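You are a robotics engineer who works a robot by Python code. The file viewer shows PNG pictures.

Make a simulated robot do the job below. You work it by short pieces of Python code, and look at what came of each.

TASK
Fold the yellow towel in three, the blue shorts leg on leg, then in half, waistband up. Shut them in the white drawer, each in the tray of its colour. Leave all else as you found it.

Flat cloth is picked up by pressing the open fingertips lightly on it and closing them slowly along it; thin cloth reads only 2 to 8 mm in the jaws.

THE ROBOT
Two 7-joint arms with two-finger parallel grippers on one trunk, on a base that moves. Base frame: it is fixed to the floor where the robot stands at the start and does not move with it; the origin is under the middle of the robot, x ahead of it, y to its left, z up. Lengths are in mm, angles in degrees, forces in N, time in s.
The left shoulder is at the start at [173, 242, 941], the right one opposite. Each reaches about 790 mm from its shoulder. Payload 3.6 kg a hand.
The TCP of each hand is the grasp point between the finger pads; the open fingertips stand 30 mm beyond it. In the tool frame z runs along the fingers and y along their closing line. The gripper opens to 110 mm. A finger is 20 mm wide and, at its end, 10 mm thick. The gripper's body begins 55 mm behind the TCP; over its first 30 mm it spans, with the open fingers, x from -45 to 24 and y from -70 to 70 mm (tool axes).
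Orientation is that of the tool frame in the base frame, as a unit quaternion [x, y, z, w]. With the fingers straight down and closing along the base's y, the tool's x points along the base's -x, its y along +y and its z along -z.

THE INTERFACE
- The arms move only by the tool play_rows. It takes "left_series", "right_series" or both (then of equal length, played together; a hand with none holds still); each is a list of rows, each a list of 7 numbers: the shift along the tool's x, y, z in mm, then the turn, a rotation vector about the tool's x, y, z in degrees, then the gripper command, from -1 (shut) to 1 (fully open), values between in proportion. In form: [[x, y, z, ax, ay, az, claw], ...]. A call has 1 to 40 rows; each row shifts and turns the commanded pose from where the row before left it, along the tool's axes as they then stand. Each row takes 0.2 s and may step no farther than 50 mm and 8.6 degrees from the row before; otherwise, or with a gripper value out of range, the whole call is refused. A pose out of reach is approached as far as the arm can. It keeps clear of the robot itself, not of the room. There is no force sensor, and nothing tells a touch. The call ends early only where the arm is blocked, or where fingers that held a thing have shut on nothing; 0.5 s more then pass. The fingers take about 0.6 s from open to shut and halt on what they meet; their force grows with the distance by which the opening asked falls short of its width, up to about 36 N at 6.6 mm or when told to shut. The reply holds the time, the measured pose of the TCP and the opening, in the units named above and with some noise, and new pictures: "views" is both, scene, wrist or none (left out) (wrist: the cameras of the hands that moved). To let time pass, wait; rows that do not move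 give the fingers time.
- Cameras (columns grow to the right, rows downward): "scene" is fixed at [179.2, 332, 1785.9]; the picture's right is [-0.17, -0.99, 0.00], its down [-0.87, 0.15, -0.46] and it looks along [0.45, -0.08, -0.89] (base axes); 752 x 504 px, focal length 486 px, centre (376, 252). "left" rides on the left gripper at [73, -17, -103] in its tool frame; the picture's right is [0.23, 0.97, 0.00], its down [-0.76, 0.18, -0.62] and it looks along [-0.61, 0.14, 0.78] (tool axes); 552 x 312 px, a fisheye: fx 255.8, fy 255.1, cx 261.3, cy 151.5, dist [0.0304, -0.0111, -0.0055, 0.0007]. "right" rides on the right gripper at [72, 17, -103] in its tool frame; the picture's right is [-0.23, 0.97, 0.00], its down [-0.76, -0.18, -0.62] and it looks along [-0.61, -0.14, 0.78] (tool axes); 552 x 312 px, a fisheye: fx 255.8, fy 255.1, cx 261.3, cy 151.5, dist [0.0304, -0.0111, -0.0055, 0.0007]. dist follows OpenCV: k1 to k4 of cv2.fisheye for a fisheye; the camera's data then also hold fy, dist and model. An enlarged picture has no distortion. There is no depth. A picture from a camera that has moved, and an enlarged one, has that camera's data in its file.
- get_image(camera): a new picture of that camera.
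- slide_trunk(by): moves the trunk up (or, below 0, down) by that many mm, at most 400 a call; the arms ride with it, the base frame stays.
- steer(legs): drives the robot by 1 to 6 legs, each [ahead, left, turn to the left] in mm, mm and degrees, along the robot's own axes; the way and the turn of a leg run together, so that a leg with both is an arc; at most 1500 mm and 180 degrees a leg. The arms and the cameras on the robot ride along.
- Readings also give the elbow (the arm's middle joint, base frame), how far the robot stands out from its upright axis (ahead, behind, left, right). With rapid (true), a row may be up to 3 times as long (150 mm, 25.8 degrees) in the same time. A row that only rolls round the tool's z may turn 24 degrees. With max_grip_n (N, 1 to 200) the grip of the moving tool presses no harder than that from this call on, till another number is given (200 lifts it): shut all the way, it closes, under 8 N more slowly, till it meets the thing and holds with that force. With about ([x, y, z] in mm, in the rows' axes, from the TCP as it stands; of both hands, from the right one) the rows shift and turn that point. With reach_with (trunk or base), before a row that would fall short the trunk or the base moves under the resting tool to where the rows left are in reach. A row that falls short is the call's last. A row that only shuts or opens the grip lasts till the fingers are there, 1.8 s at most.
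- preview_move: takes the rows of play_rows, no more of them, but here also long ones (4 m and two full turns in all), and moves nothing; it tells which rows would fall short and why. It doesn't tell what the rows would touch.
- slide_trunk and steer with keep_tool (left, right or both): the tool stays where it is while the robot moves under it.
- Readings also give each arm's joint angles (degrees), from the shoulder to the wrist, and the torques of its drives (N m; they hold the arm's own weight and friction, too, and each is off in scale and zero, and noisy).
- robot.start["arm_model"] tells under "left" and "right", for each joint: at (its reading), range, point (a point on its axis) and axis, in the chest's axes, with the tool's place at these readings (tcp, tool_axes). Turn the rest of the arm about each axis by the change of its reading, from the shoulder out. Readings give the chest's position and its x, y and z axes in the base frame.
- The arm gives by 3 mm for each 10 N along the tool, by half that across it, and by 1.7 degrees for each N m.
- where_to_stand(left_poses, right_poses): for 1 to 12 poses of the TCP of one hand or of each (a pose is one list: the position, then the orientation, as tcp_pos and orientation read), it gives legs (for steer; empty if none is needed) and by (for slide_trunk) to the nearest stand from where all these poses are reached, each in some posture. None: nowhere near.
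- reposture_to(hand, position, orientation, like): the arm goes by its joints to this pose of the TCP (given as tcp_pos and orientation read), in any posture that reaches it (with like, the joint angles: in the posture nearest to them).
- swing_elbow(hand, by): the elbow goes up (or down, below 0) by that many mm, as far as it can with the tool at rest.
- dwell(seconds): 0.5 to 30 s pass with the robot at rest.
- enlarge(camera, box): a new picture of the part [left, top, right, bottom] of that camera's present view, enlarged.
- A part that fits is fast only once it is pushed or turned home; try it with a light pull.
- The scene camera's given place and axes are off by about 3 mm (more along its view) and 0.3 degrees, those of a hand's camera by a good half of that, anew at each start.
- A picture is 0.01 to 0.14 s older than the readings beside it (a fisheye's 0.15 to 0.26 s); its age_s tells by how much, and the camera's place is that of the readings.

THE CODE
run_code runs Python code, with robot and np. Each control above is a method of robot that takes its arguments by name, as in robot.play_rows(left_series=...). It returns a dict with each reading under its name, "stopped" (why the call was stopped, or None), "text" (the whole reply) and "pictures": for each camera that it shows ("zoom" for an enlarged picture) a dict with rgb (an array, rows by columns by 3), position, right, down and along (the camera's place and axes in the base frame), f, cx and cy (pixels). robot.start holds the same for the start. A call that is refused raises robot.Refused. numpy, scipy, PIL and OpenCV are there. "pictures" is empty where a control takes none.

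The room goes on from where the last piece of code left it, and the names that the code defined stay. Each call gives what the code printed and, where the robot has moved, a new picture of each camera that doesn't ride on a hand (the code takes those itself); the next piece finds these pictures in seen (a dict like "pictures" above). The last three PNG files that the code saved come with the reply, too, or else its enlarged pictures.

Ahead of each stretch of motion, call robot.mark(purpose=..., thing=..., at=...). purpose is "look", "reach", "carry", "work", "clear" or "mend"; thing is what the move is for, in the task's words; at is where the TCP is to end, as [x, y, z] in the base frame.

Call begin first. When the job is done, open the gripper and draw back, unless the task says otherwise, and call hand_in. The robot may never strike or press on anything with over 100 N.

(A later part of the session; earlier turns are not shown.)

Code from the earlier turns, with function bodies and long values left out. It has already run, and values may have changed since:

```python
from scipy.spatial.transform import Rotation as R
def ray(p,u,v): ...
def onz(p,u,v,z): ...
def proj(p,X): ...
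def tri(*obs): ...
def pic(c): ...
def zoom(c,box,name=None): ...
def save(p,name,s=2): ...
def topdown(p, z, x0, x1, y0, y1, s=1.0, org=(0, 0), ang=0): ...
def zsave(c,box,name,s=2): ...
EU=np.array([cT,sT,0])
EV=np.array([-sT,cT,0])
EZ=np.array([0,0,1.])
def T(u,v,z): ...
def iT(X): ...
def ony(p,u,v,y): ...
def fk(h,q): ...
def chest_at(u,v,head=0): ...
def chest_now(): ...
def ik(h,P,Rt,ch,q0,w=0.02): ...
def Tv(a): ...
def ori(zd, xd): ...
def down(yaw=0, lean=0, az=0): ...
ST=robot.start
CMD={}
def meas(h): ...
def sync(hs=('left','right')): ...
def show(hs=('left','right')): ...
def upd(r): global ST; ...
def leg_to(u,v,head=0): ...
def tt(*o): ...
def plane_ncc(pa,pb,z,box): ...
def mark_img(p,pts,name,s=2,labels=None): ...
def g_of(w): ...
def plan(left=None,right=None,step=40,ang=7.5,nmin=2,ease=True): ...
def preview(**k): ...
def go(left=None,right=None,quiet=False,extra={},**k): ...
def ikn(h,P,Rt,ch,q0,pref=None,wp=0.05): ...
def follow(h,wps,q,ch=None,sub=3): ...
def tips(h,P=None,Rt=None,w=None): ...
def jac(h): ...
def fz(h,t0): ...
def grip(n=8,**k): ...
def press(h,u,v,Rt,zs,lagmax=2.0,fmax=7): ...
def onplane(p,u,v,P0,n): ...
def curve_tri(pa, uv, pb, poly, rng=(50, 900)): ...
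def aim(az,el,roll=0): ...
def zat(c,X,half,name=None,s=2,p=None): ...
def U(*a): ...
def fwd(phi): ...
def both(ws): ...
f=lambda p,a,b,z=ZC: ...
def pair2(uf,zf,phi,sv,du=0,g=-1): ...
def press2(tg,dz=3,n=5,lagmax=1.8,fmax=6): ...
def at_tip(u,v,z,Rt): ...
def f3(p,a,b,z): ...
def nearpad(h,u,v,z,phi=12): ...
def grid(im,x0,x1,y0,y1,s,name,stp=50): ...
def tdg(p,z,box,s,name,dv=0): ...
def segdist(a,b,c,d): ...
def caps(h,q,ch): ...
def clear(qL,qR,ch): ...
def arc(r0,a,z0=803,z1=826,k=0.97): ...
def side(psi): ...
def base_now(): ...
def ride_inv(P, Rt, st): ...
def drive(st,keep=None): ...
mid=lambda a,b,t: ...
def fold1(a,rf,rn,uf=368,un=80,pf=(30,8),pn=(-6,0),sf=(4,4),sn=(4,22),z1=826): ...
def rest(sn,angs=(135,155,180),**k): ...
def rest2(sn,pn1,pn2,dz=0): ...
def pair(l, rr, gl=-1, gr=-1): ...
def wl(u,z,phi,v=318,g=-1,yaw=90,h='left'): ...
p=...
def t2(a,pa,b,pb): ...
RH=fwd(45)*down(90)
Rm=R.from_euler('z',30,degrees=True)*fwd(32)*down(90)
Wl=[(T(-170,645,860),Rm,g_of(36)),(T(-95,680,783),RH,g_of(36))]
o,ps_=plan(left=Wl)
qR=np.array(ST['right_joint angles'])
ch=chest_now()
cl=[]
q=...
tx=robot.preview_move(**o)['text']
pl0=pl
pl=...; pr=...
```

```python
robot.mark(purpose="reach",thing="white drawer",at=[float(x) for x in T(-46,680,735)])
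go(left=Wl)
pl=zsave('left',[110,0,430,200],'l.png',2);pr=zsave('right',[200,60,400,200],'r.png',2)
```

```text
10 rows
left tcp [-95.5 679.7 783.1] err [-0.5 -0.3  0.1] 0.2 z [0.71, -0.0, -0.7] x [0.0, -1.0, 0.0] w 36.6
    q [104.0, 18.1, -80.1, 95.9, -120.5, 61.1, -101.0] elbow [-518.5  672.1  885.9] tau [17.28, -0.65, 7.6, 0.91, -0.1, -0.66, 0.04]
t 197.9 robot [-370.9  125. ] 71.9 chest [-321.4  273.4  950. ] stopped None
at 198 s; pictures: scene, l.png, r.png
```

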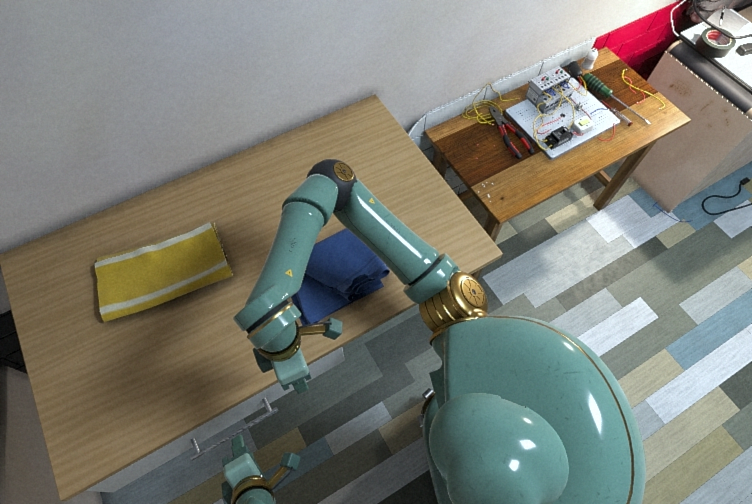

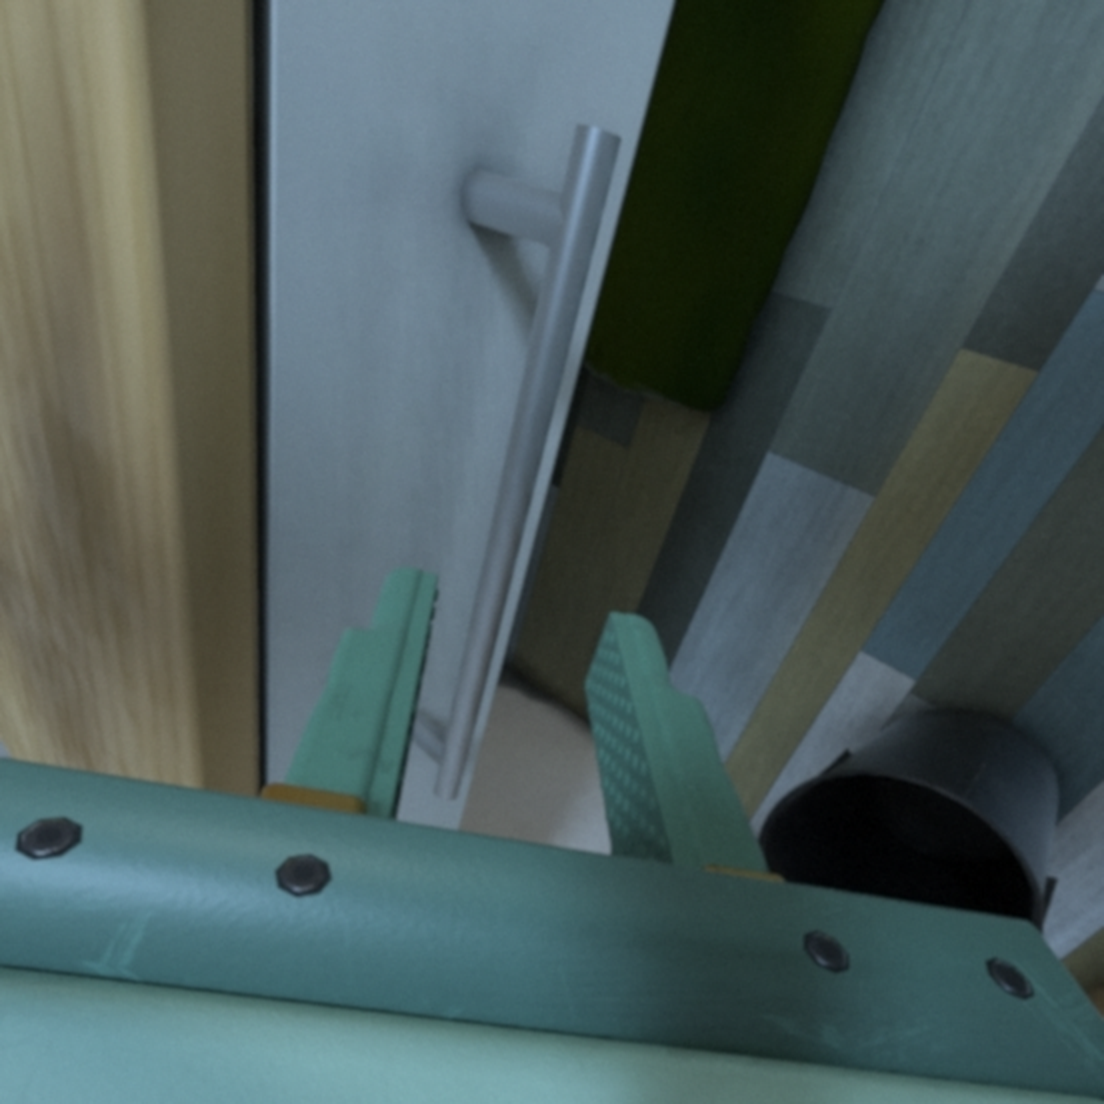

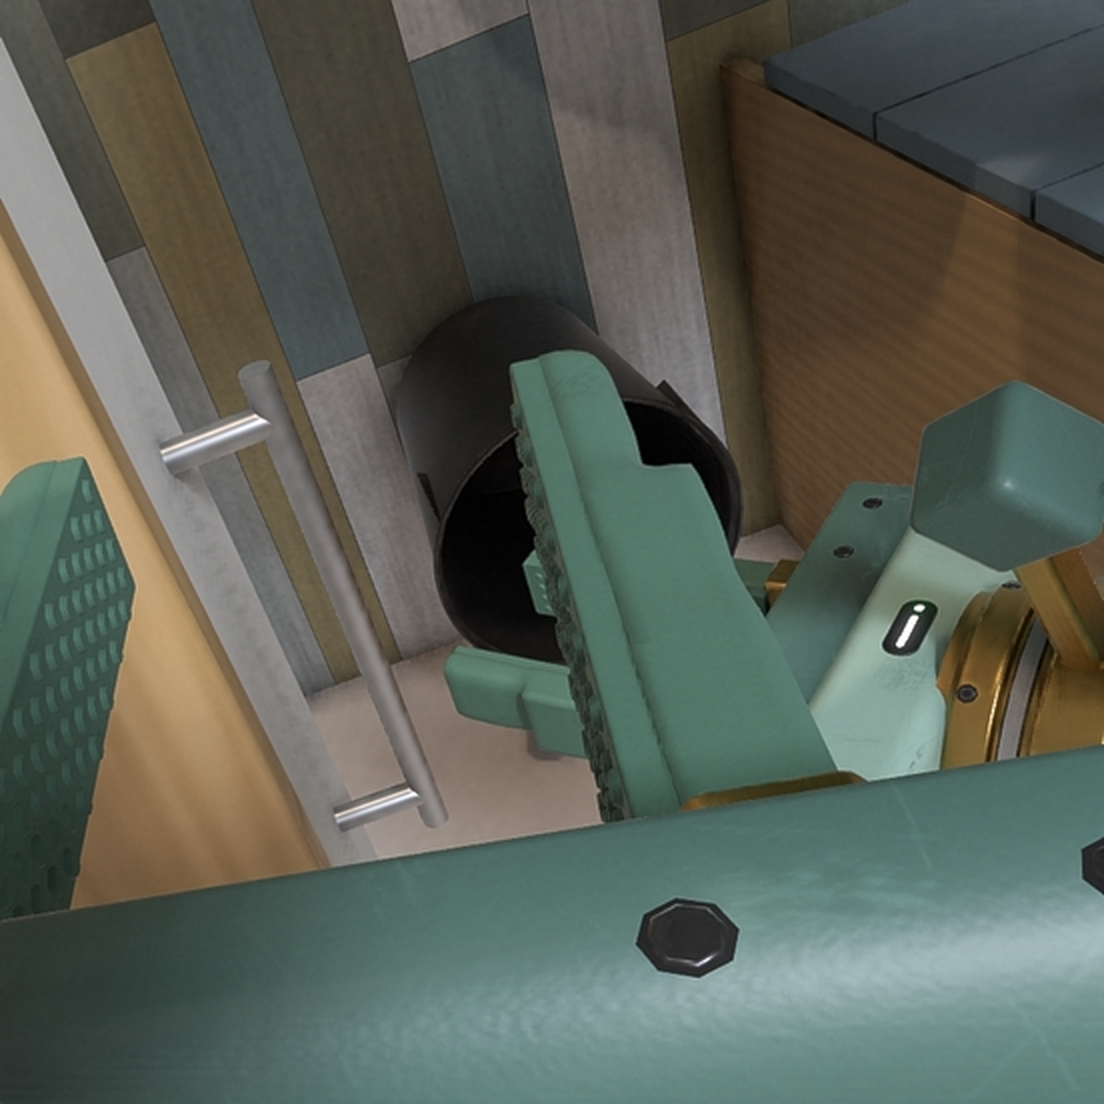

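```python
for nm,a,b,c in (('near junction',(580,224),(272,422),(500,194)),('near end',(599,133),(255,372),(533,178)),('far end',(447,794),(436,818),(238,338)),('near foot',(475,196),(166,458),(483,85))):
    print(nm,'L-R',t2(pl,a,pr,b),'L-L0',t2(pl,a,pl0,c))
print('table top edge',iT(onplane(pl,160/2,300/2,T(0,0,800),EZ)),'bottom edge',iT(onplane(pl,252/2,300/2,T(0,0,800),EU)),'drawer top',iT(onplane(pl,270/2,300/2,T(0,0,800),EU)))
```

```text
near junction L-R (array([-35. , 606.5, 725.1]), [0.4, 0.4]) L-L0 (array([-30.4, 606.5, 719.6]), [0.4, 0.4])
near end L-R (array([-35.6, 590.9, 725.9]), [0.3, 0.3]) L-L0 (array([-31.2, 590.3, 720.9]), [0.2, 0.2])
far end L-R (array([-35.6, 780. , 724.3]), [2.0, 2.0]) L-L0 (array([-30.6, 786.6, 719.8]), [1.6, 1.6])
near foot L-R (array([ -2.4, 605.8, 726.2]), [1.0, 1.0]) L-L0 (array([  2.9, 605.5, 721.6]), [1.2, 1.2])
table top edge [  6.1 637.7 800. ] bottom edge [  0.  634.6 783.2] drawer top [  0.  634.2 779.1]
at 198 s; pictures: none, as the robot has not moved
```

```python
PH=T(-44,686,734)
go(left=[(PH+Tv([-20,0,20]),RH,g_of(27)),(PH,RH,g_of(27))],step=25)
pl=zsave('left',[200,60,330,180],'l.png',2)
robot.mark(purpose="work",thing="white drawer",at=[float(x) for x in PH-330*EU])
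grip(3,left=-1)
show(['left'])
if 6<ST['left_gripper_width']<14:
    t0=np.array(ST['left_joint torques'])
    go(left=[(PH-250*EU,RH,-1)],step=26)
    pr=zsave('right',[60,0,480,200],'r.png',2)
    p=zsave('scene',[60,260,420,504],'s.png',2)
```

```text
4 rows
left tcp [-44.8 685.6 734.2] err [-0.8 -0.4  0.2] 0.3 z [0.71, -0.0, -0.7] x [0.0, -1.0, 0.0] w 28.8
    q [99.9, 8.4, -82.2, 81.9, -120.7, 55.8, -104.7] elbow [-468.1  658.4  862. ] tau [16.95, -1.44, 6.82, 1.05, -0.13, -0.73, 0.05]
t 199.1 robot [-371.  125.] 71.9 chest [-321.3  273.4  950. ] stopped None
{'left': 9.6} None 200.3
left tcp [-44.1 685.3 735. ] err [-0.1 -0.7  1. ] 0.1 z [0.71, 0.0, -0.71] x [0.0, -1.0, 0.0] w 9.6
    q [100.1, 8.3, -82.4, 81.8, -120.9, 56.1, -104.5] elbow [-467.1  658.2  863.1] tau [15.62, -0.71, 5.89, 0.85, -0.13, 0.05, -0.01]
t 200.3 robot [-370.9  125. ] 71.8 chest [-321.   273.2  950. ] stopped None
11 rows
left tcp [-294.7  688.1  734.2] err [-0.7  2.1  0.2] 0.4 z [0.71, 0.01, -0.7] x [0.0, -1.0, -0.01] w 9.6
    q [93.3, 54.5, -77.9, 120.6, -111.7, 54.0, -114.2] elbow [-711.8  621.3  869.9] tau [9.5, 1.4, 4.52, 2.21, 1.17, 0.74, -0.02]
t 202.9 robot [-371.  125.] 71.9 chest [-321.4  273.8  949.8] stopped None
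at 203 s; pictures: scene, l.png, r.png, s.png
```

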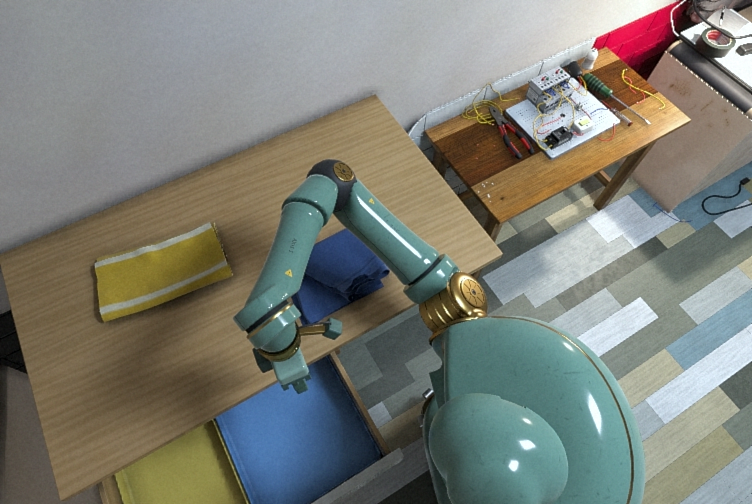

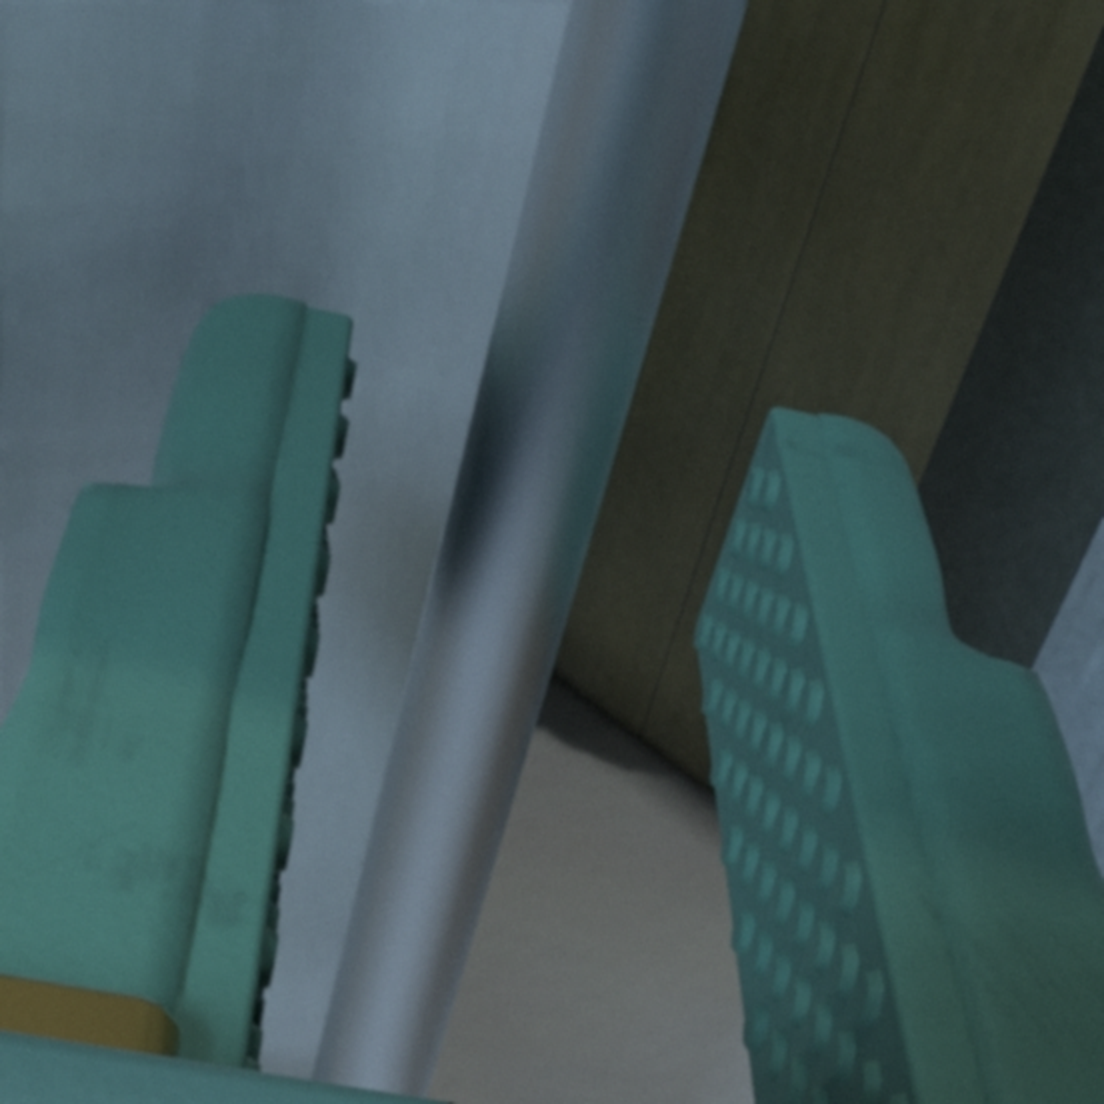

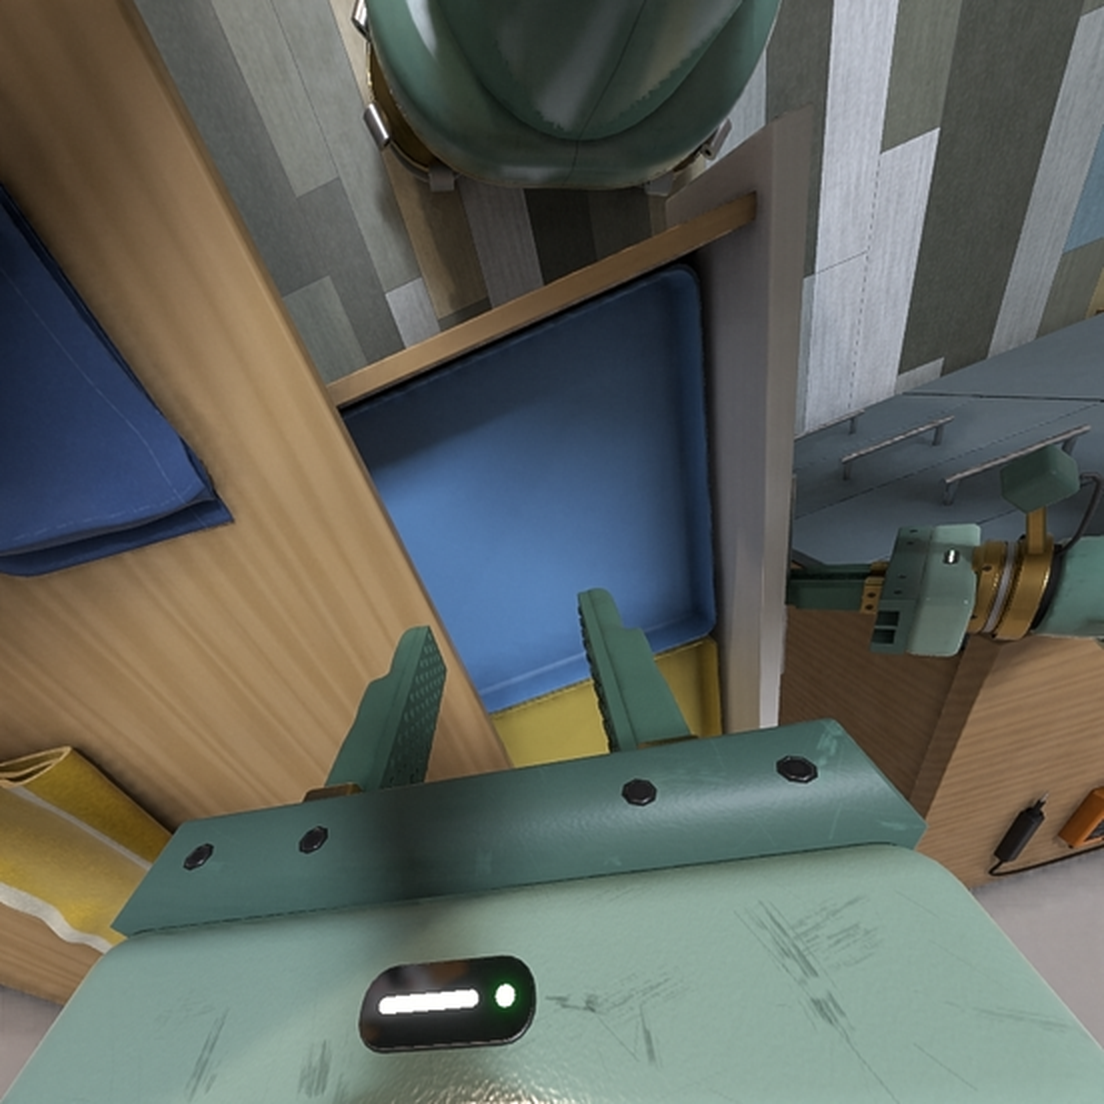

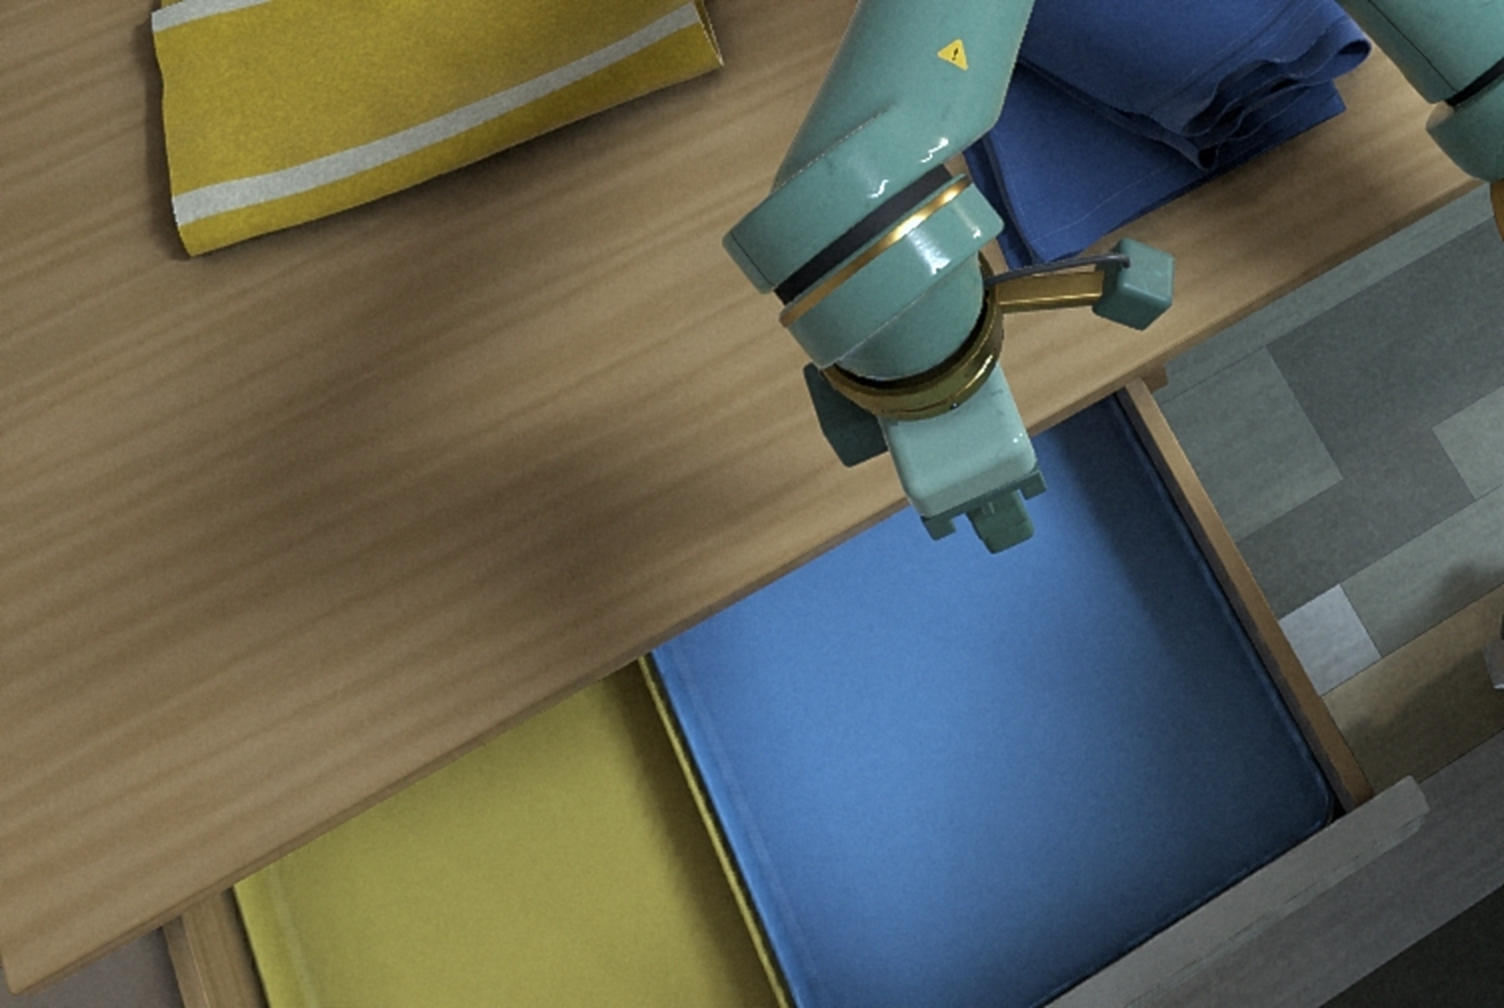

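```python
for d,dv in ((290,3),(320,3.5)):
    go(left=[(PH-d*EU+dv*EV,RH,-1)],step=15,ease=False)
    if iT(meas('left')[0])[0]-iT(CMD['left'][0])[0]>3: break
pr=zsave('right',[160,0,400,200],'r.png',2)
p=zsave('scene',[60,260,420,504],'s.png',2)
pl=zsave('left',[60,0,480,200],'l.png',2)
```

```text
3 rows
left tcp [-334.2  688.5  734. ] err [-0.2 -0.5  0. ] 0.3 z [0.71, 0.0, -0.71] x [-0.0, -1.0, -0.01] w 9.6
    q [91.7, 61.9, -76.7, 122.8, -105.6, 53.1, -121.3] elbow [-745.   598.5  878.8] tau [11.12, 4.6, 6.78, 0.28, -0.09, -0.41, 0.05]
t 203.9 robot [-370.9  124.9] 71.9 chest [-321.1  273.3  949.8] stopped None
3 rows
left tcp [-364.   688.7  733.9] err [-0.  -0.8 -0.1] 0.3 z [0.71, -0.0, -0.7] x [-0.0, -1.0, -0.0] w 9.6
    q [90.2, 67.4, -75.6, 123.8, -100.1, 52.4, -127.7] elbow [-766.8  580.1  886. ] tau [10.7, 5.18, 6.95, -0.02, -0.28, -0.57, 0.04]
t 204.8 robot [-370.9  125. ] 71.9 chest [-321.4  273.4  949.8] stopped None
at 205 s; pictures: scene, r.png, s.png, l.png
```

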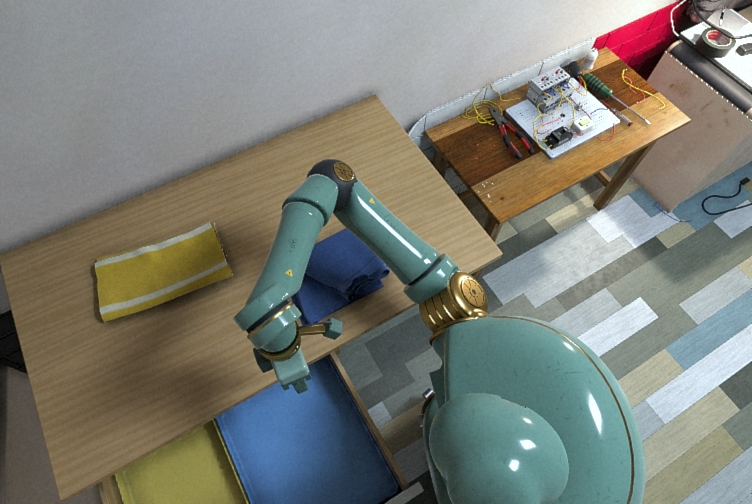

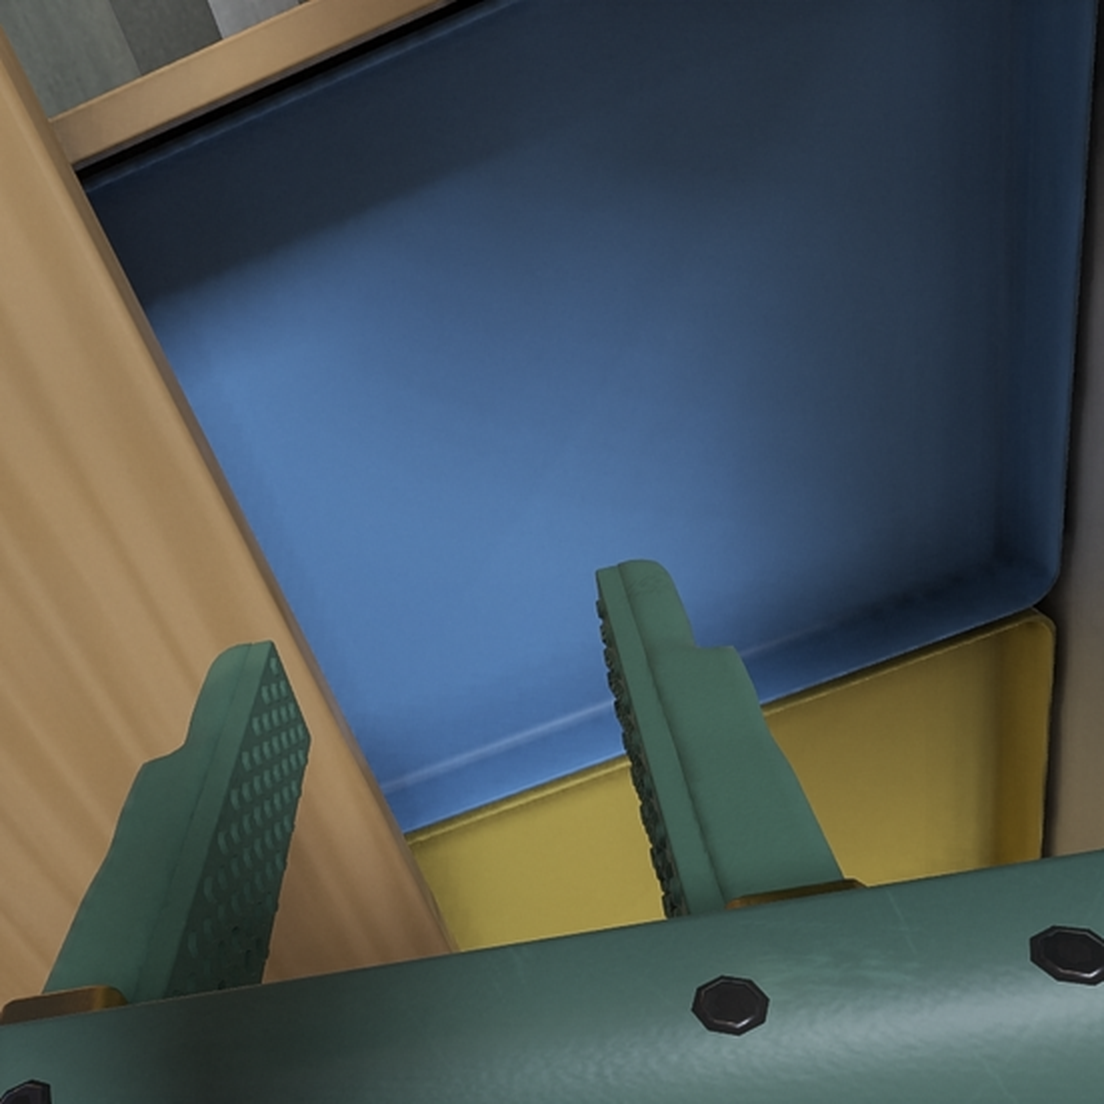

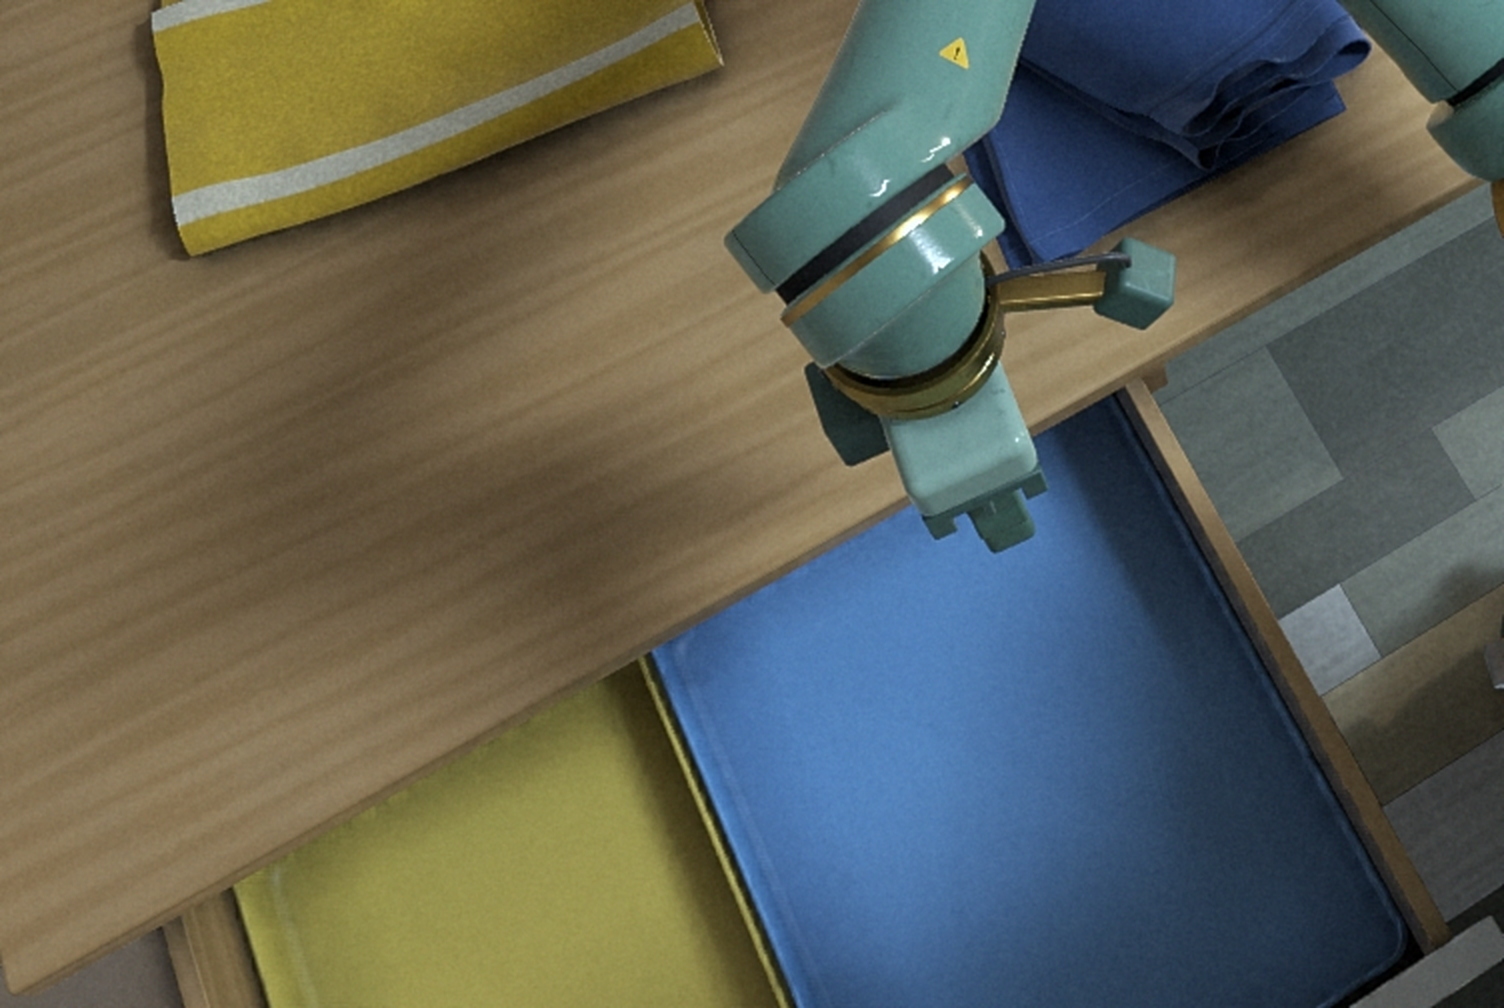

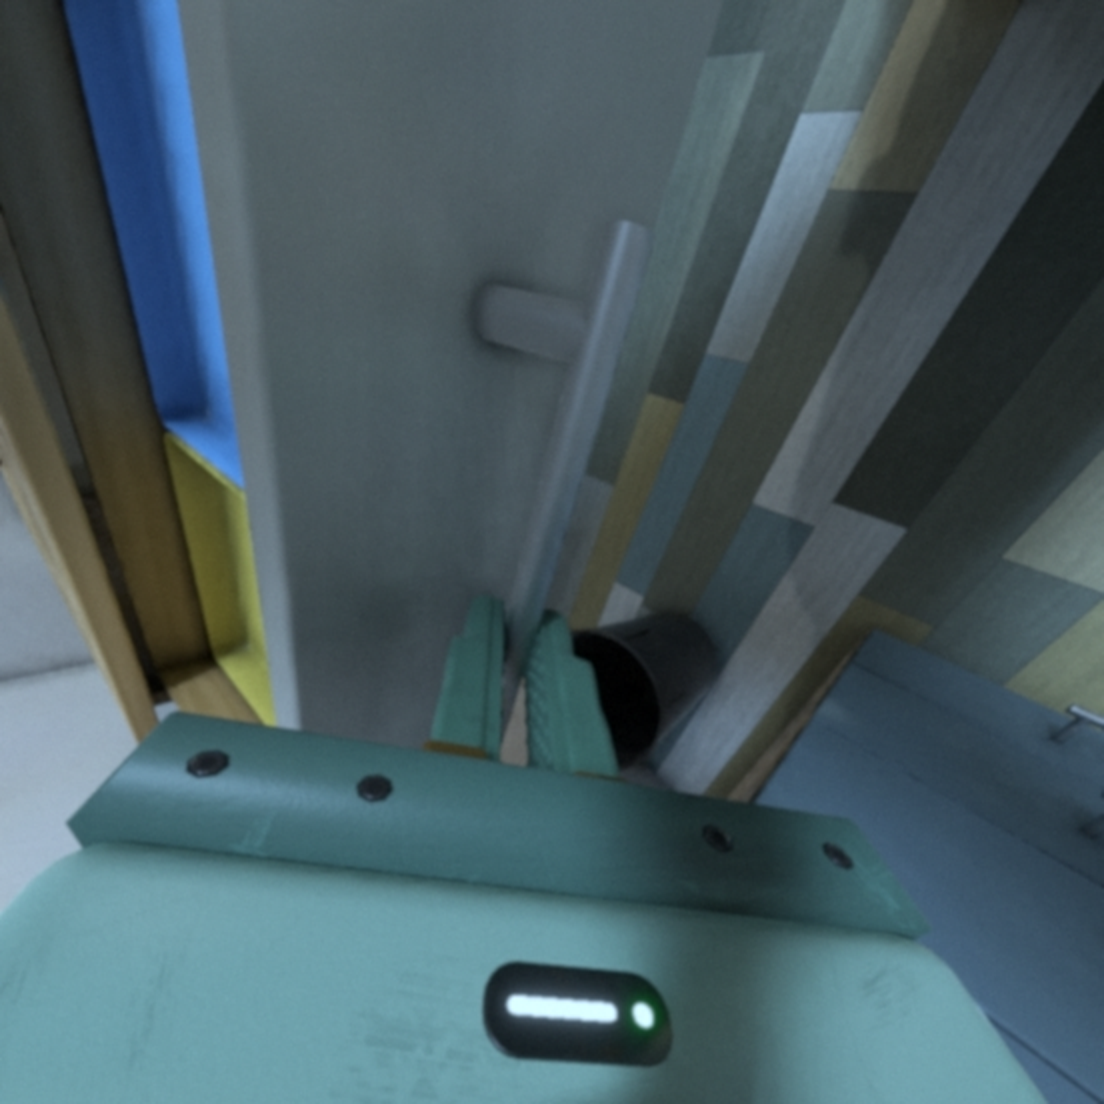

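```python
def line_vz(obs):
    # line along u: intersect the viewing planes in (v,z)
    A=[];b=[]
    for p_,pts,dv in obs:
        for x,y in pts:
            o,d=ray(p_,x/2,y/2);o=iT(o)-np.array([0,dv,0]);dd=np.array([d@EV,d[2]]);n=np.array([dd[1],-dd[0]]);n/=np.linalg.norm(n)
            A.append(n);b.append(n@o[1:])
    return np.linalg.lstsq(np.array(A),np.array(b),rcond=None)[0]
DV=12
print('rim between',line_vz([(p,[(648,660),(790,1005)],DV),(pr,[(405,833),(1030,607)],0)]))
print('blue floor edge left',line_vz([(p,[(690,650),(820,980)],DV),(pr,[(385,785),(780,640)],0)]))
print('side wall top inner',line_vz([(p,[(1118,392),(1420,950)],DV),(pr,[(75,168),(440,2)],0)]))
for z in (660,690):
    print(z,'R junction front',f(pr,1040,605,z),'L junction back',f(pl,165,430,z),'L yellow back-left',f(pl,213,655,z))
    print('  scene blue fr',f(p,1400,960,z),'blue right rim',f(p,1112,398,z),'yellow left rim',f(p,233,885,z),f(p,268,1000,z),'floor corner',f(p,272,872,z),f(p,690,645,z))
print('R floor corner',f(pr,1000,555,660))
pl2=zsave('left',[90,0,230,200],'l.png',2)
pr2=zsave('right',[100,0,500,200],'r.png',2)
```

```text
rim between [712.6 712.6]
blue floor edge left [697.9 691.9]
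side wall top inner [446.3 807.2]
660 R junction front [-318.8  754.6] L junction back [293.5 780.7] L yellow back-left [ 312.4 1123.2]
  scene blue fr [-301.8  462.5] blue right rim [ 25.5 453.9] yellow left rim [ 29.3 958.9] [-31.1 959.1] floor corner [ 25.2 939.9] [ 21.1 712.5]
690 R junction front [-298.8  731.6] L junction back [157.1 749.7] L yellow back-left [ 172.5 1027.4]
  scene blue fr [-301.7  463.8] blue right rim [ 16.9 455.4] yellow left rim [ 20.6 947. ] [-38.3 947.2] floor corner [ 16.6 928.5] [ 12.6 707.1]
R floor corner [-298.2  718.3]
at 205 s; pictures: l.png, r.png
```

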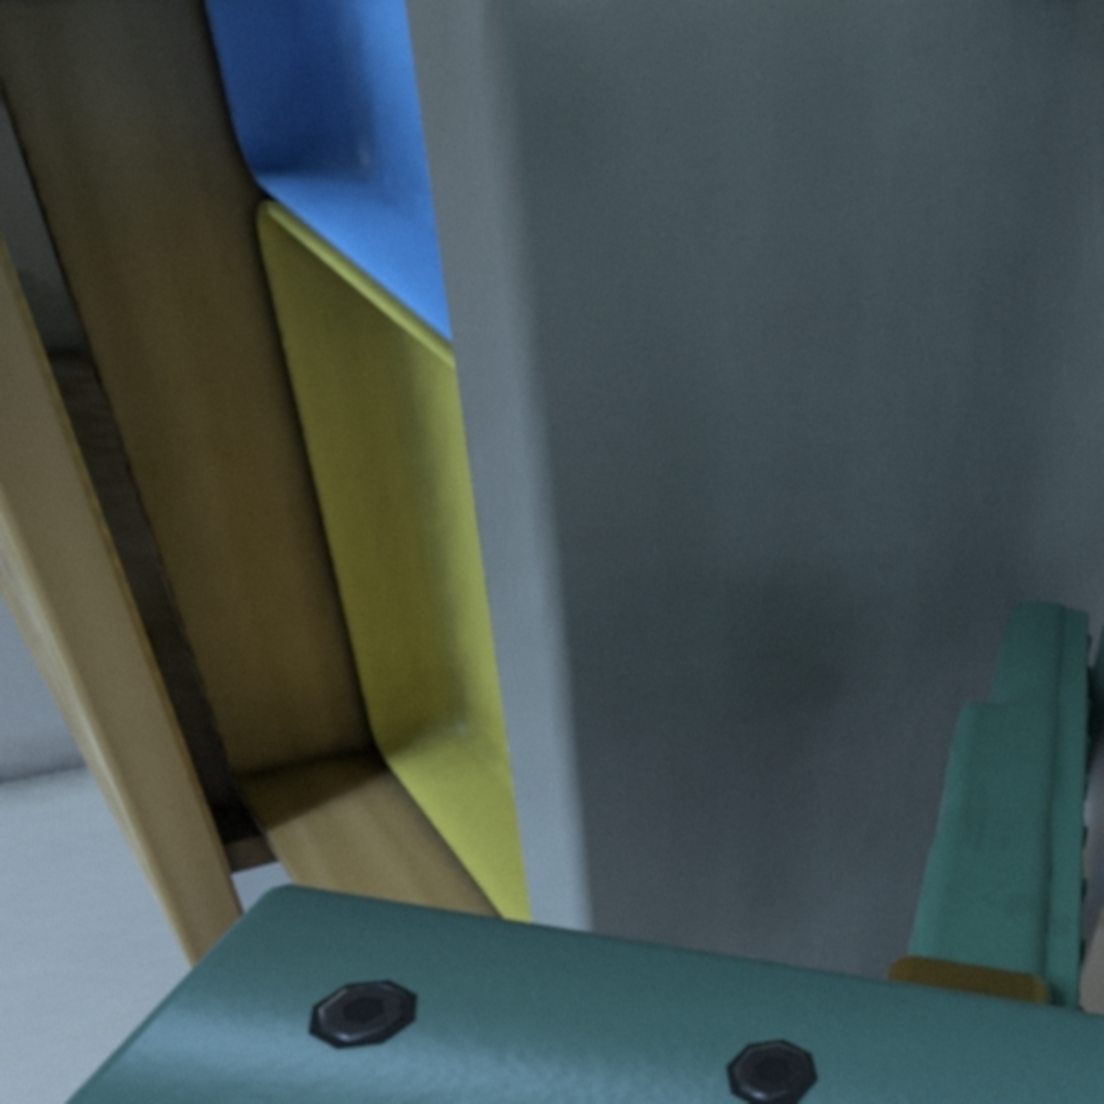

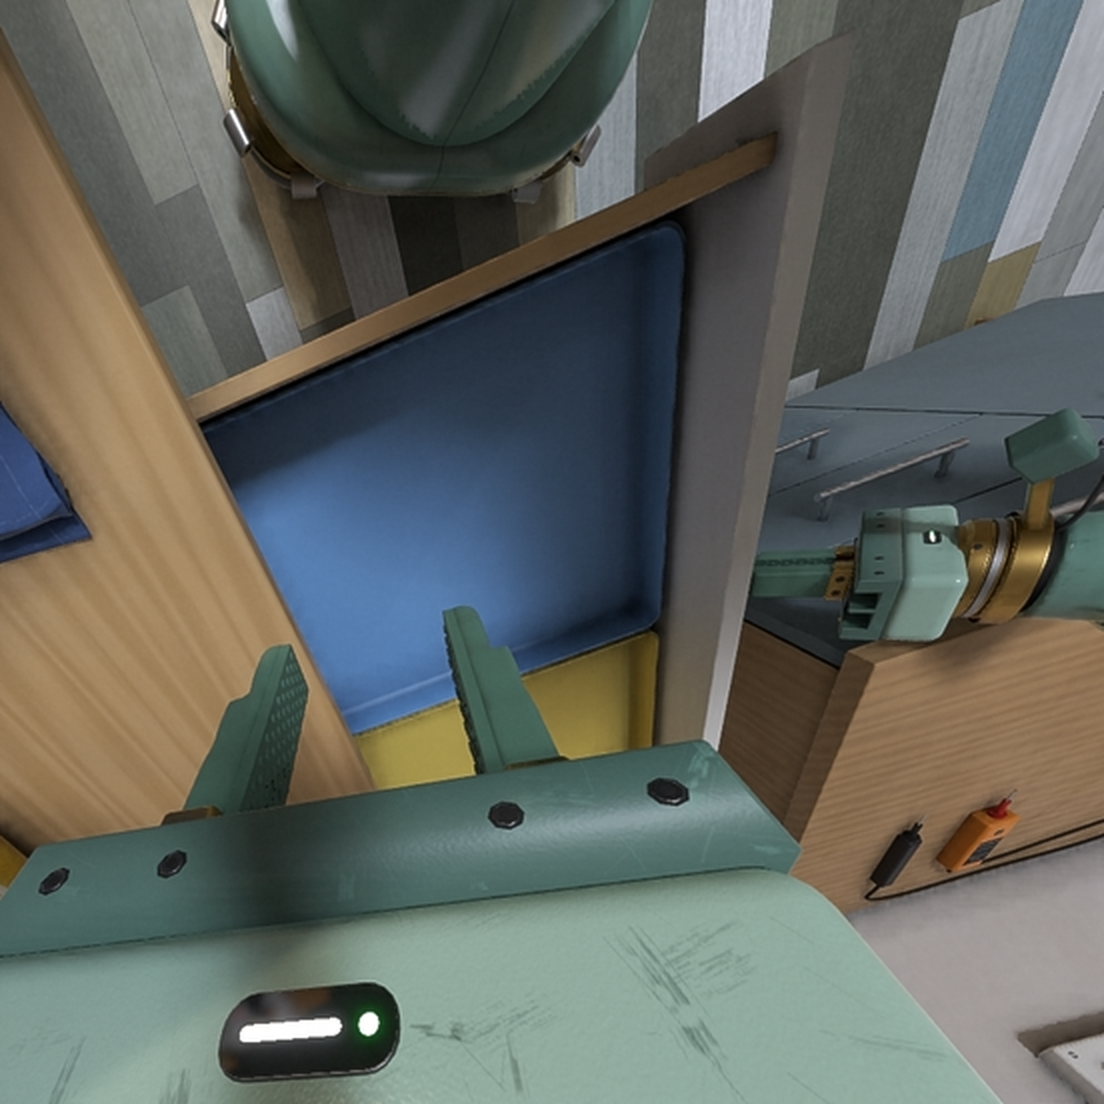

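```python
for d,dv in ((337,3),(352,3),(365,3)):
    go(left=[(PH-d*EU+dv*EV,RH,-1)],step=10,ease=False,quiet=True)
    lag=iT(meas('left')[0])[0]-iT(CMD['left'][0])[0];print(d,round(lag,1),ST['left_joint torques'],ST['left_gripper_width'])
    if lag>2.5: break
show()
pr=zsave('right',[100,0,500,200],'r.png',2)
p=zsave('scene',[60,260,420,504],'s.png',2)
```

```text
337 7.0 [8.97, 11.97, 5.03, -0.98, -0.81, 1.68, -0.08] 9.6
left tcp [-374.   689.   733.9] err [ 7.  -0.  -0.1] 0.5 z [0.71, -0.0, -0.7] x [-0.0, -1.0, -0.0] w 9.6
    q [89.3, 69.7, -75.1, 124.1, -97.7, 51.8, -130.4] elbow [-775.2  572.5  889.1] tau [8.97, 11.97, 5.03, -0.98, -0.81, 1.68, -0.08]
right tcp [-43.4 522.3 949.1] err [ 1.8 -0.6 -0.2] 0.2 z [-0.14, 0.01, -0.99] x [-0.11, -0.99, 0.01] w 49.6
    q [152.2, 49.7, -95.5, 115.6, -91.6, 114.5, -161.8] elbow [ 178.2  318.  1073.1] tau [13.02, -1.54, 5.91, -2.18, 0.18, 0.24, 0.04]
t 205.6 robot [-370.6  124.9] 71.8 chest [-319.7  273.7  949.5] stopped None
at 206 s; pictures: scene, r.png, s.png
```

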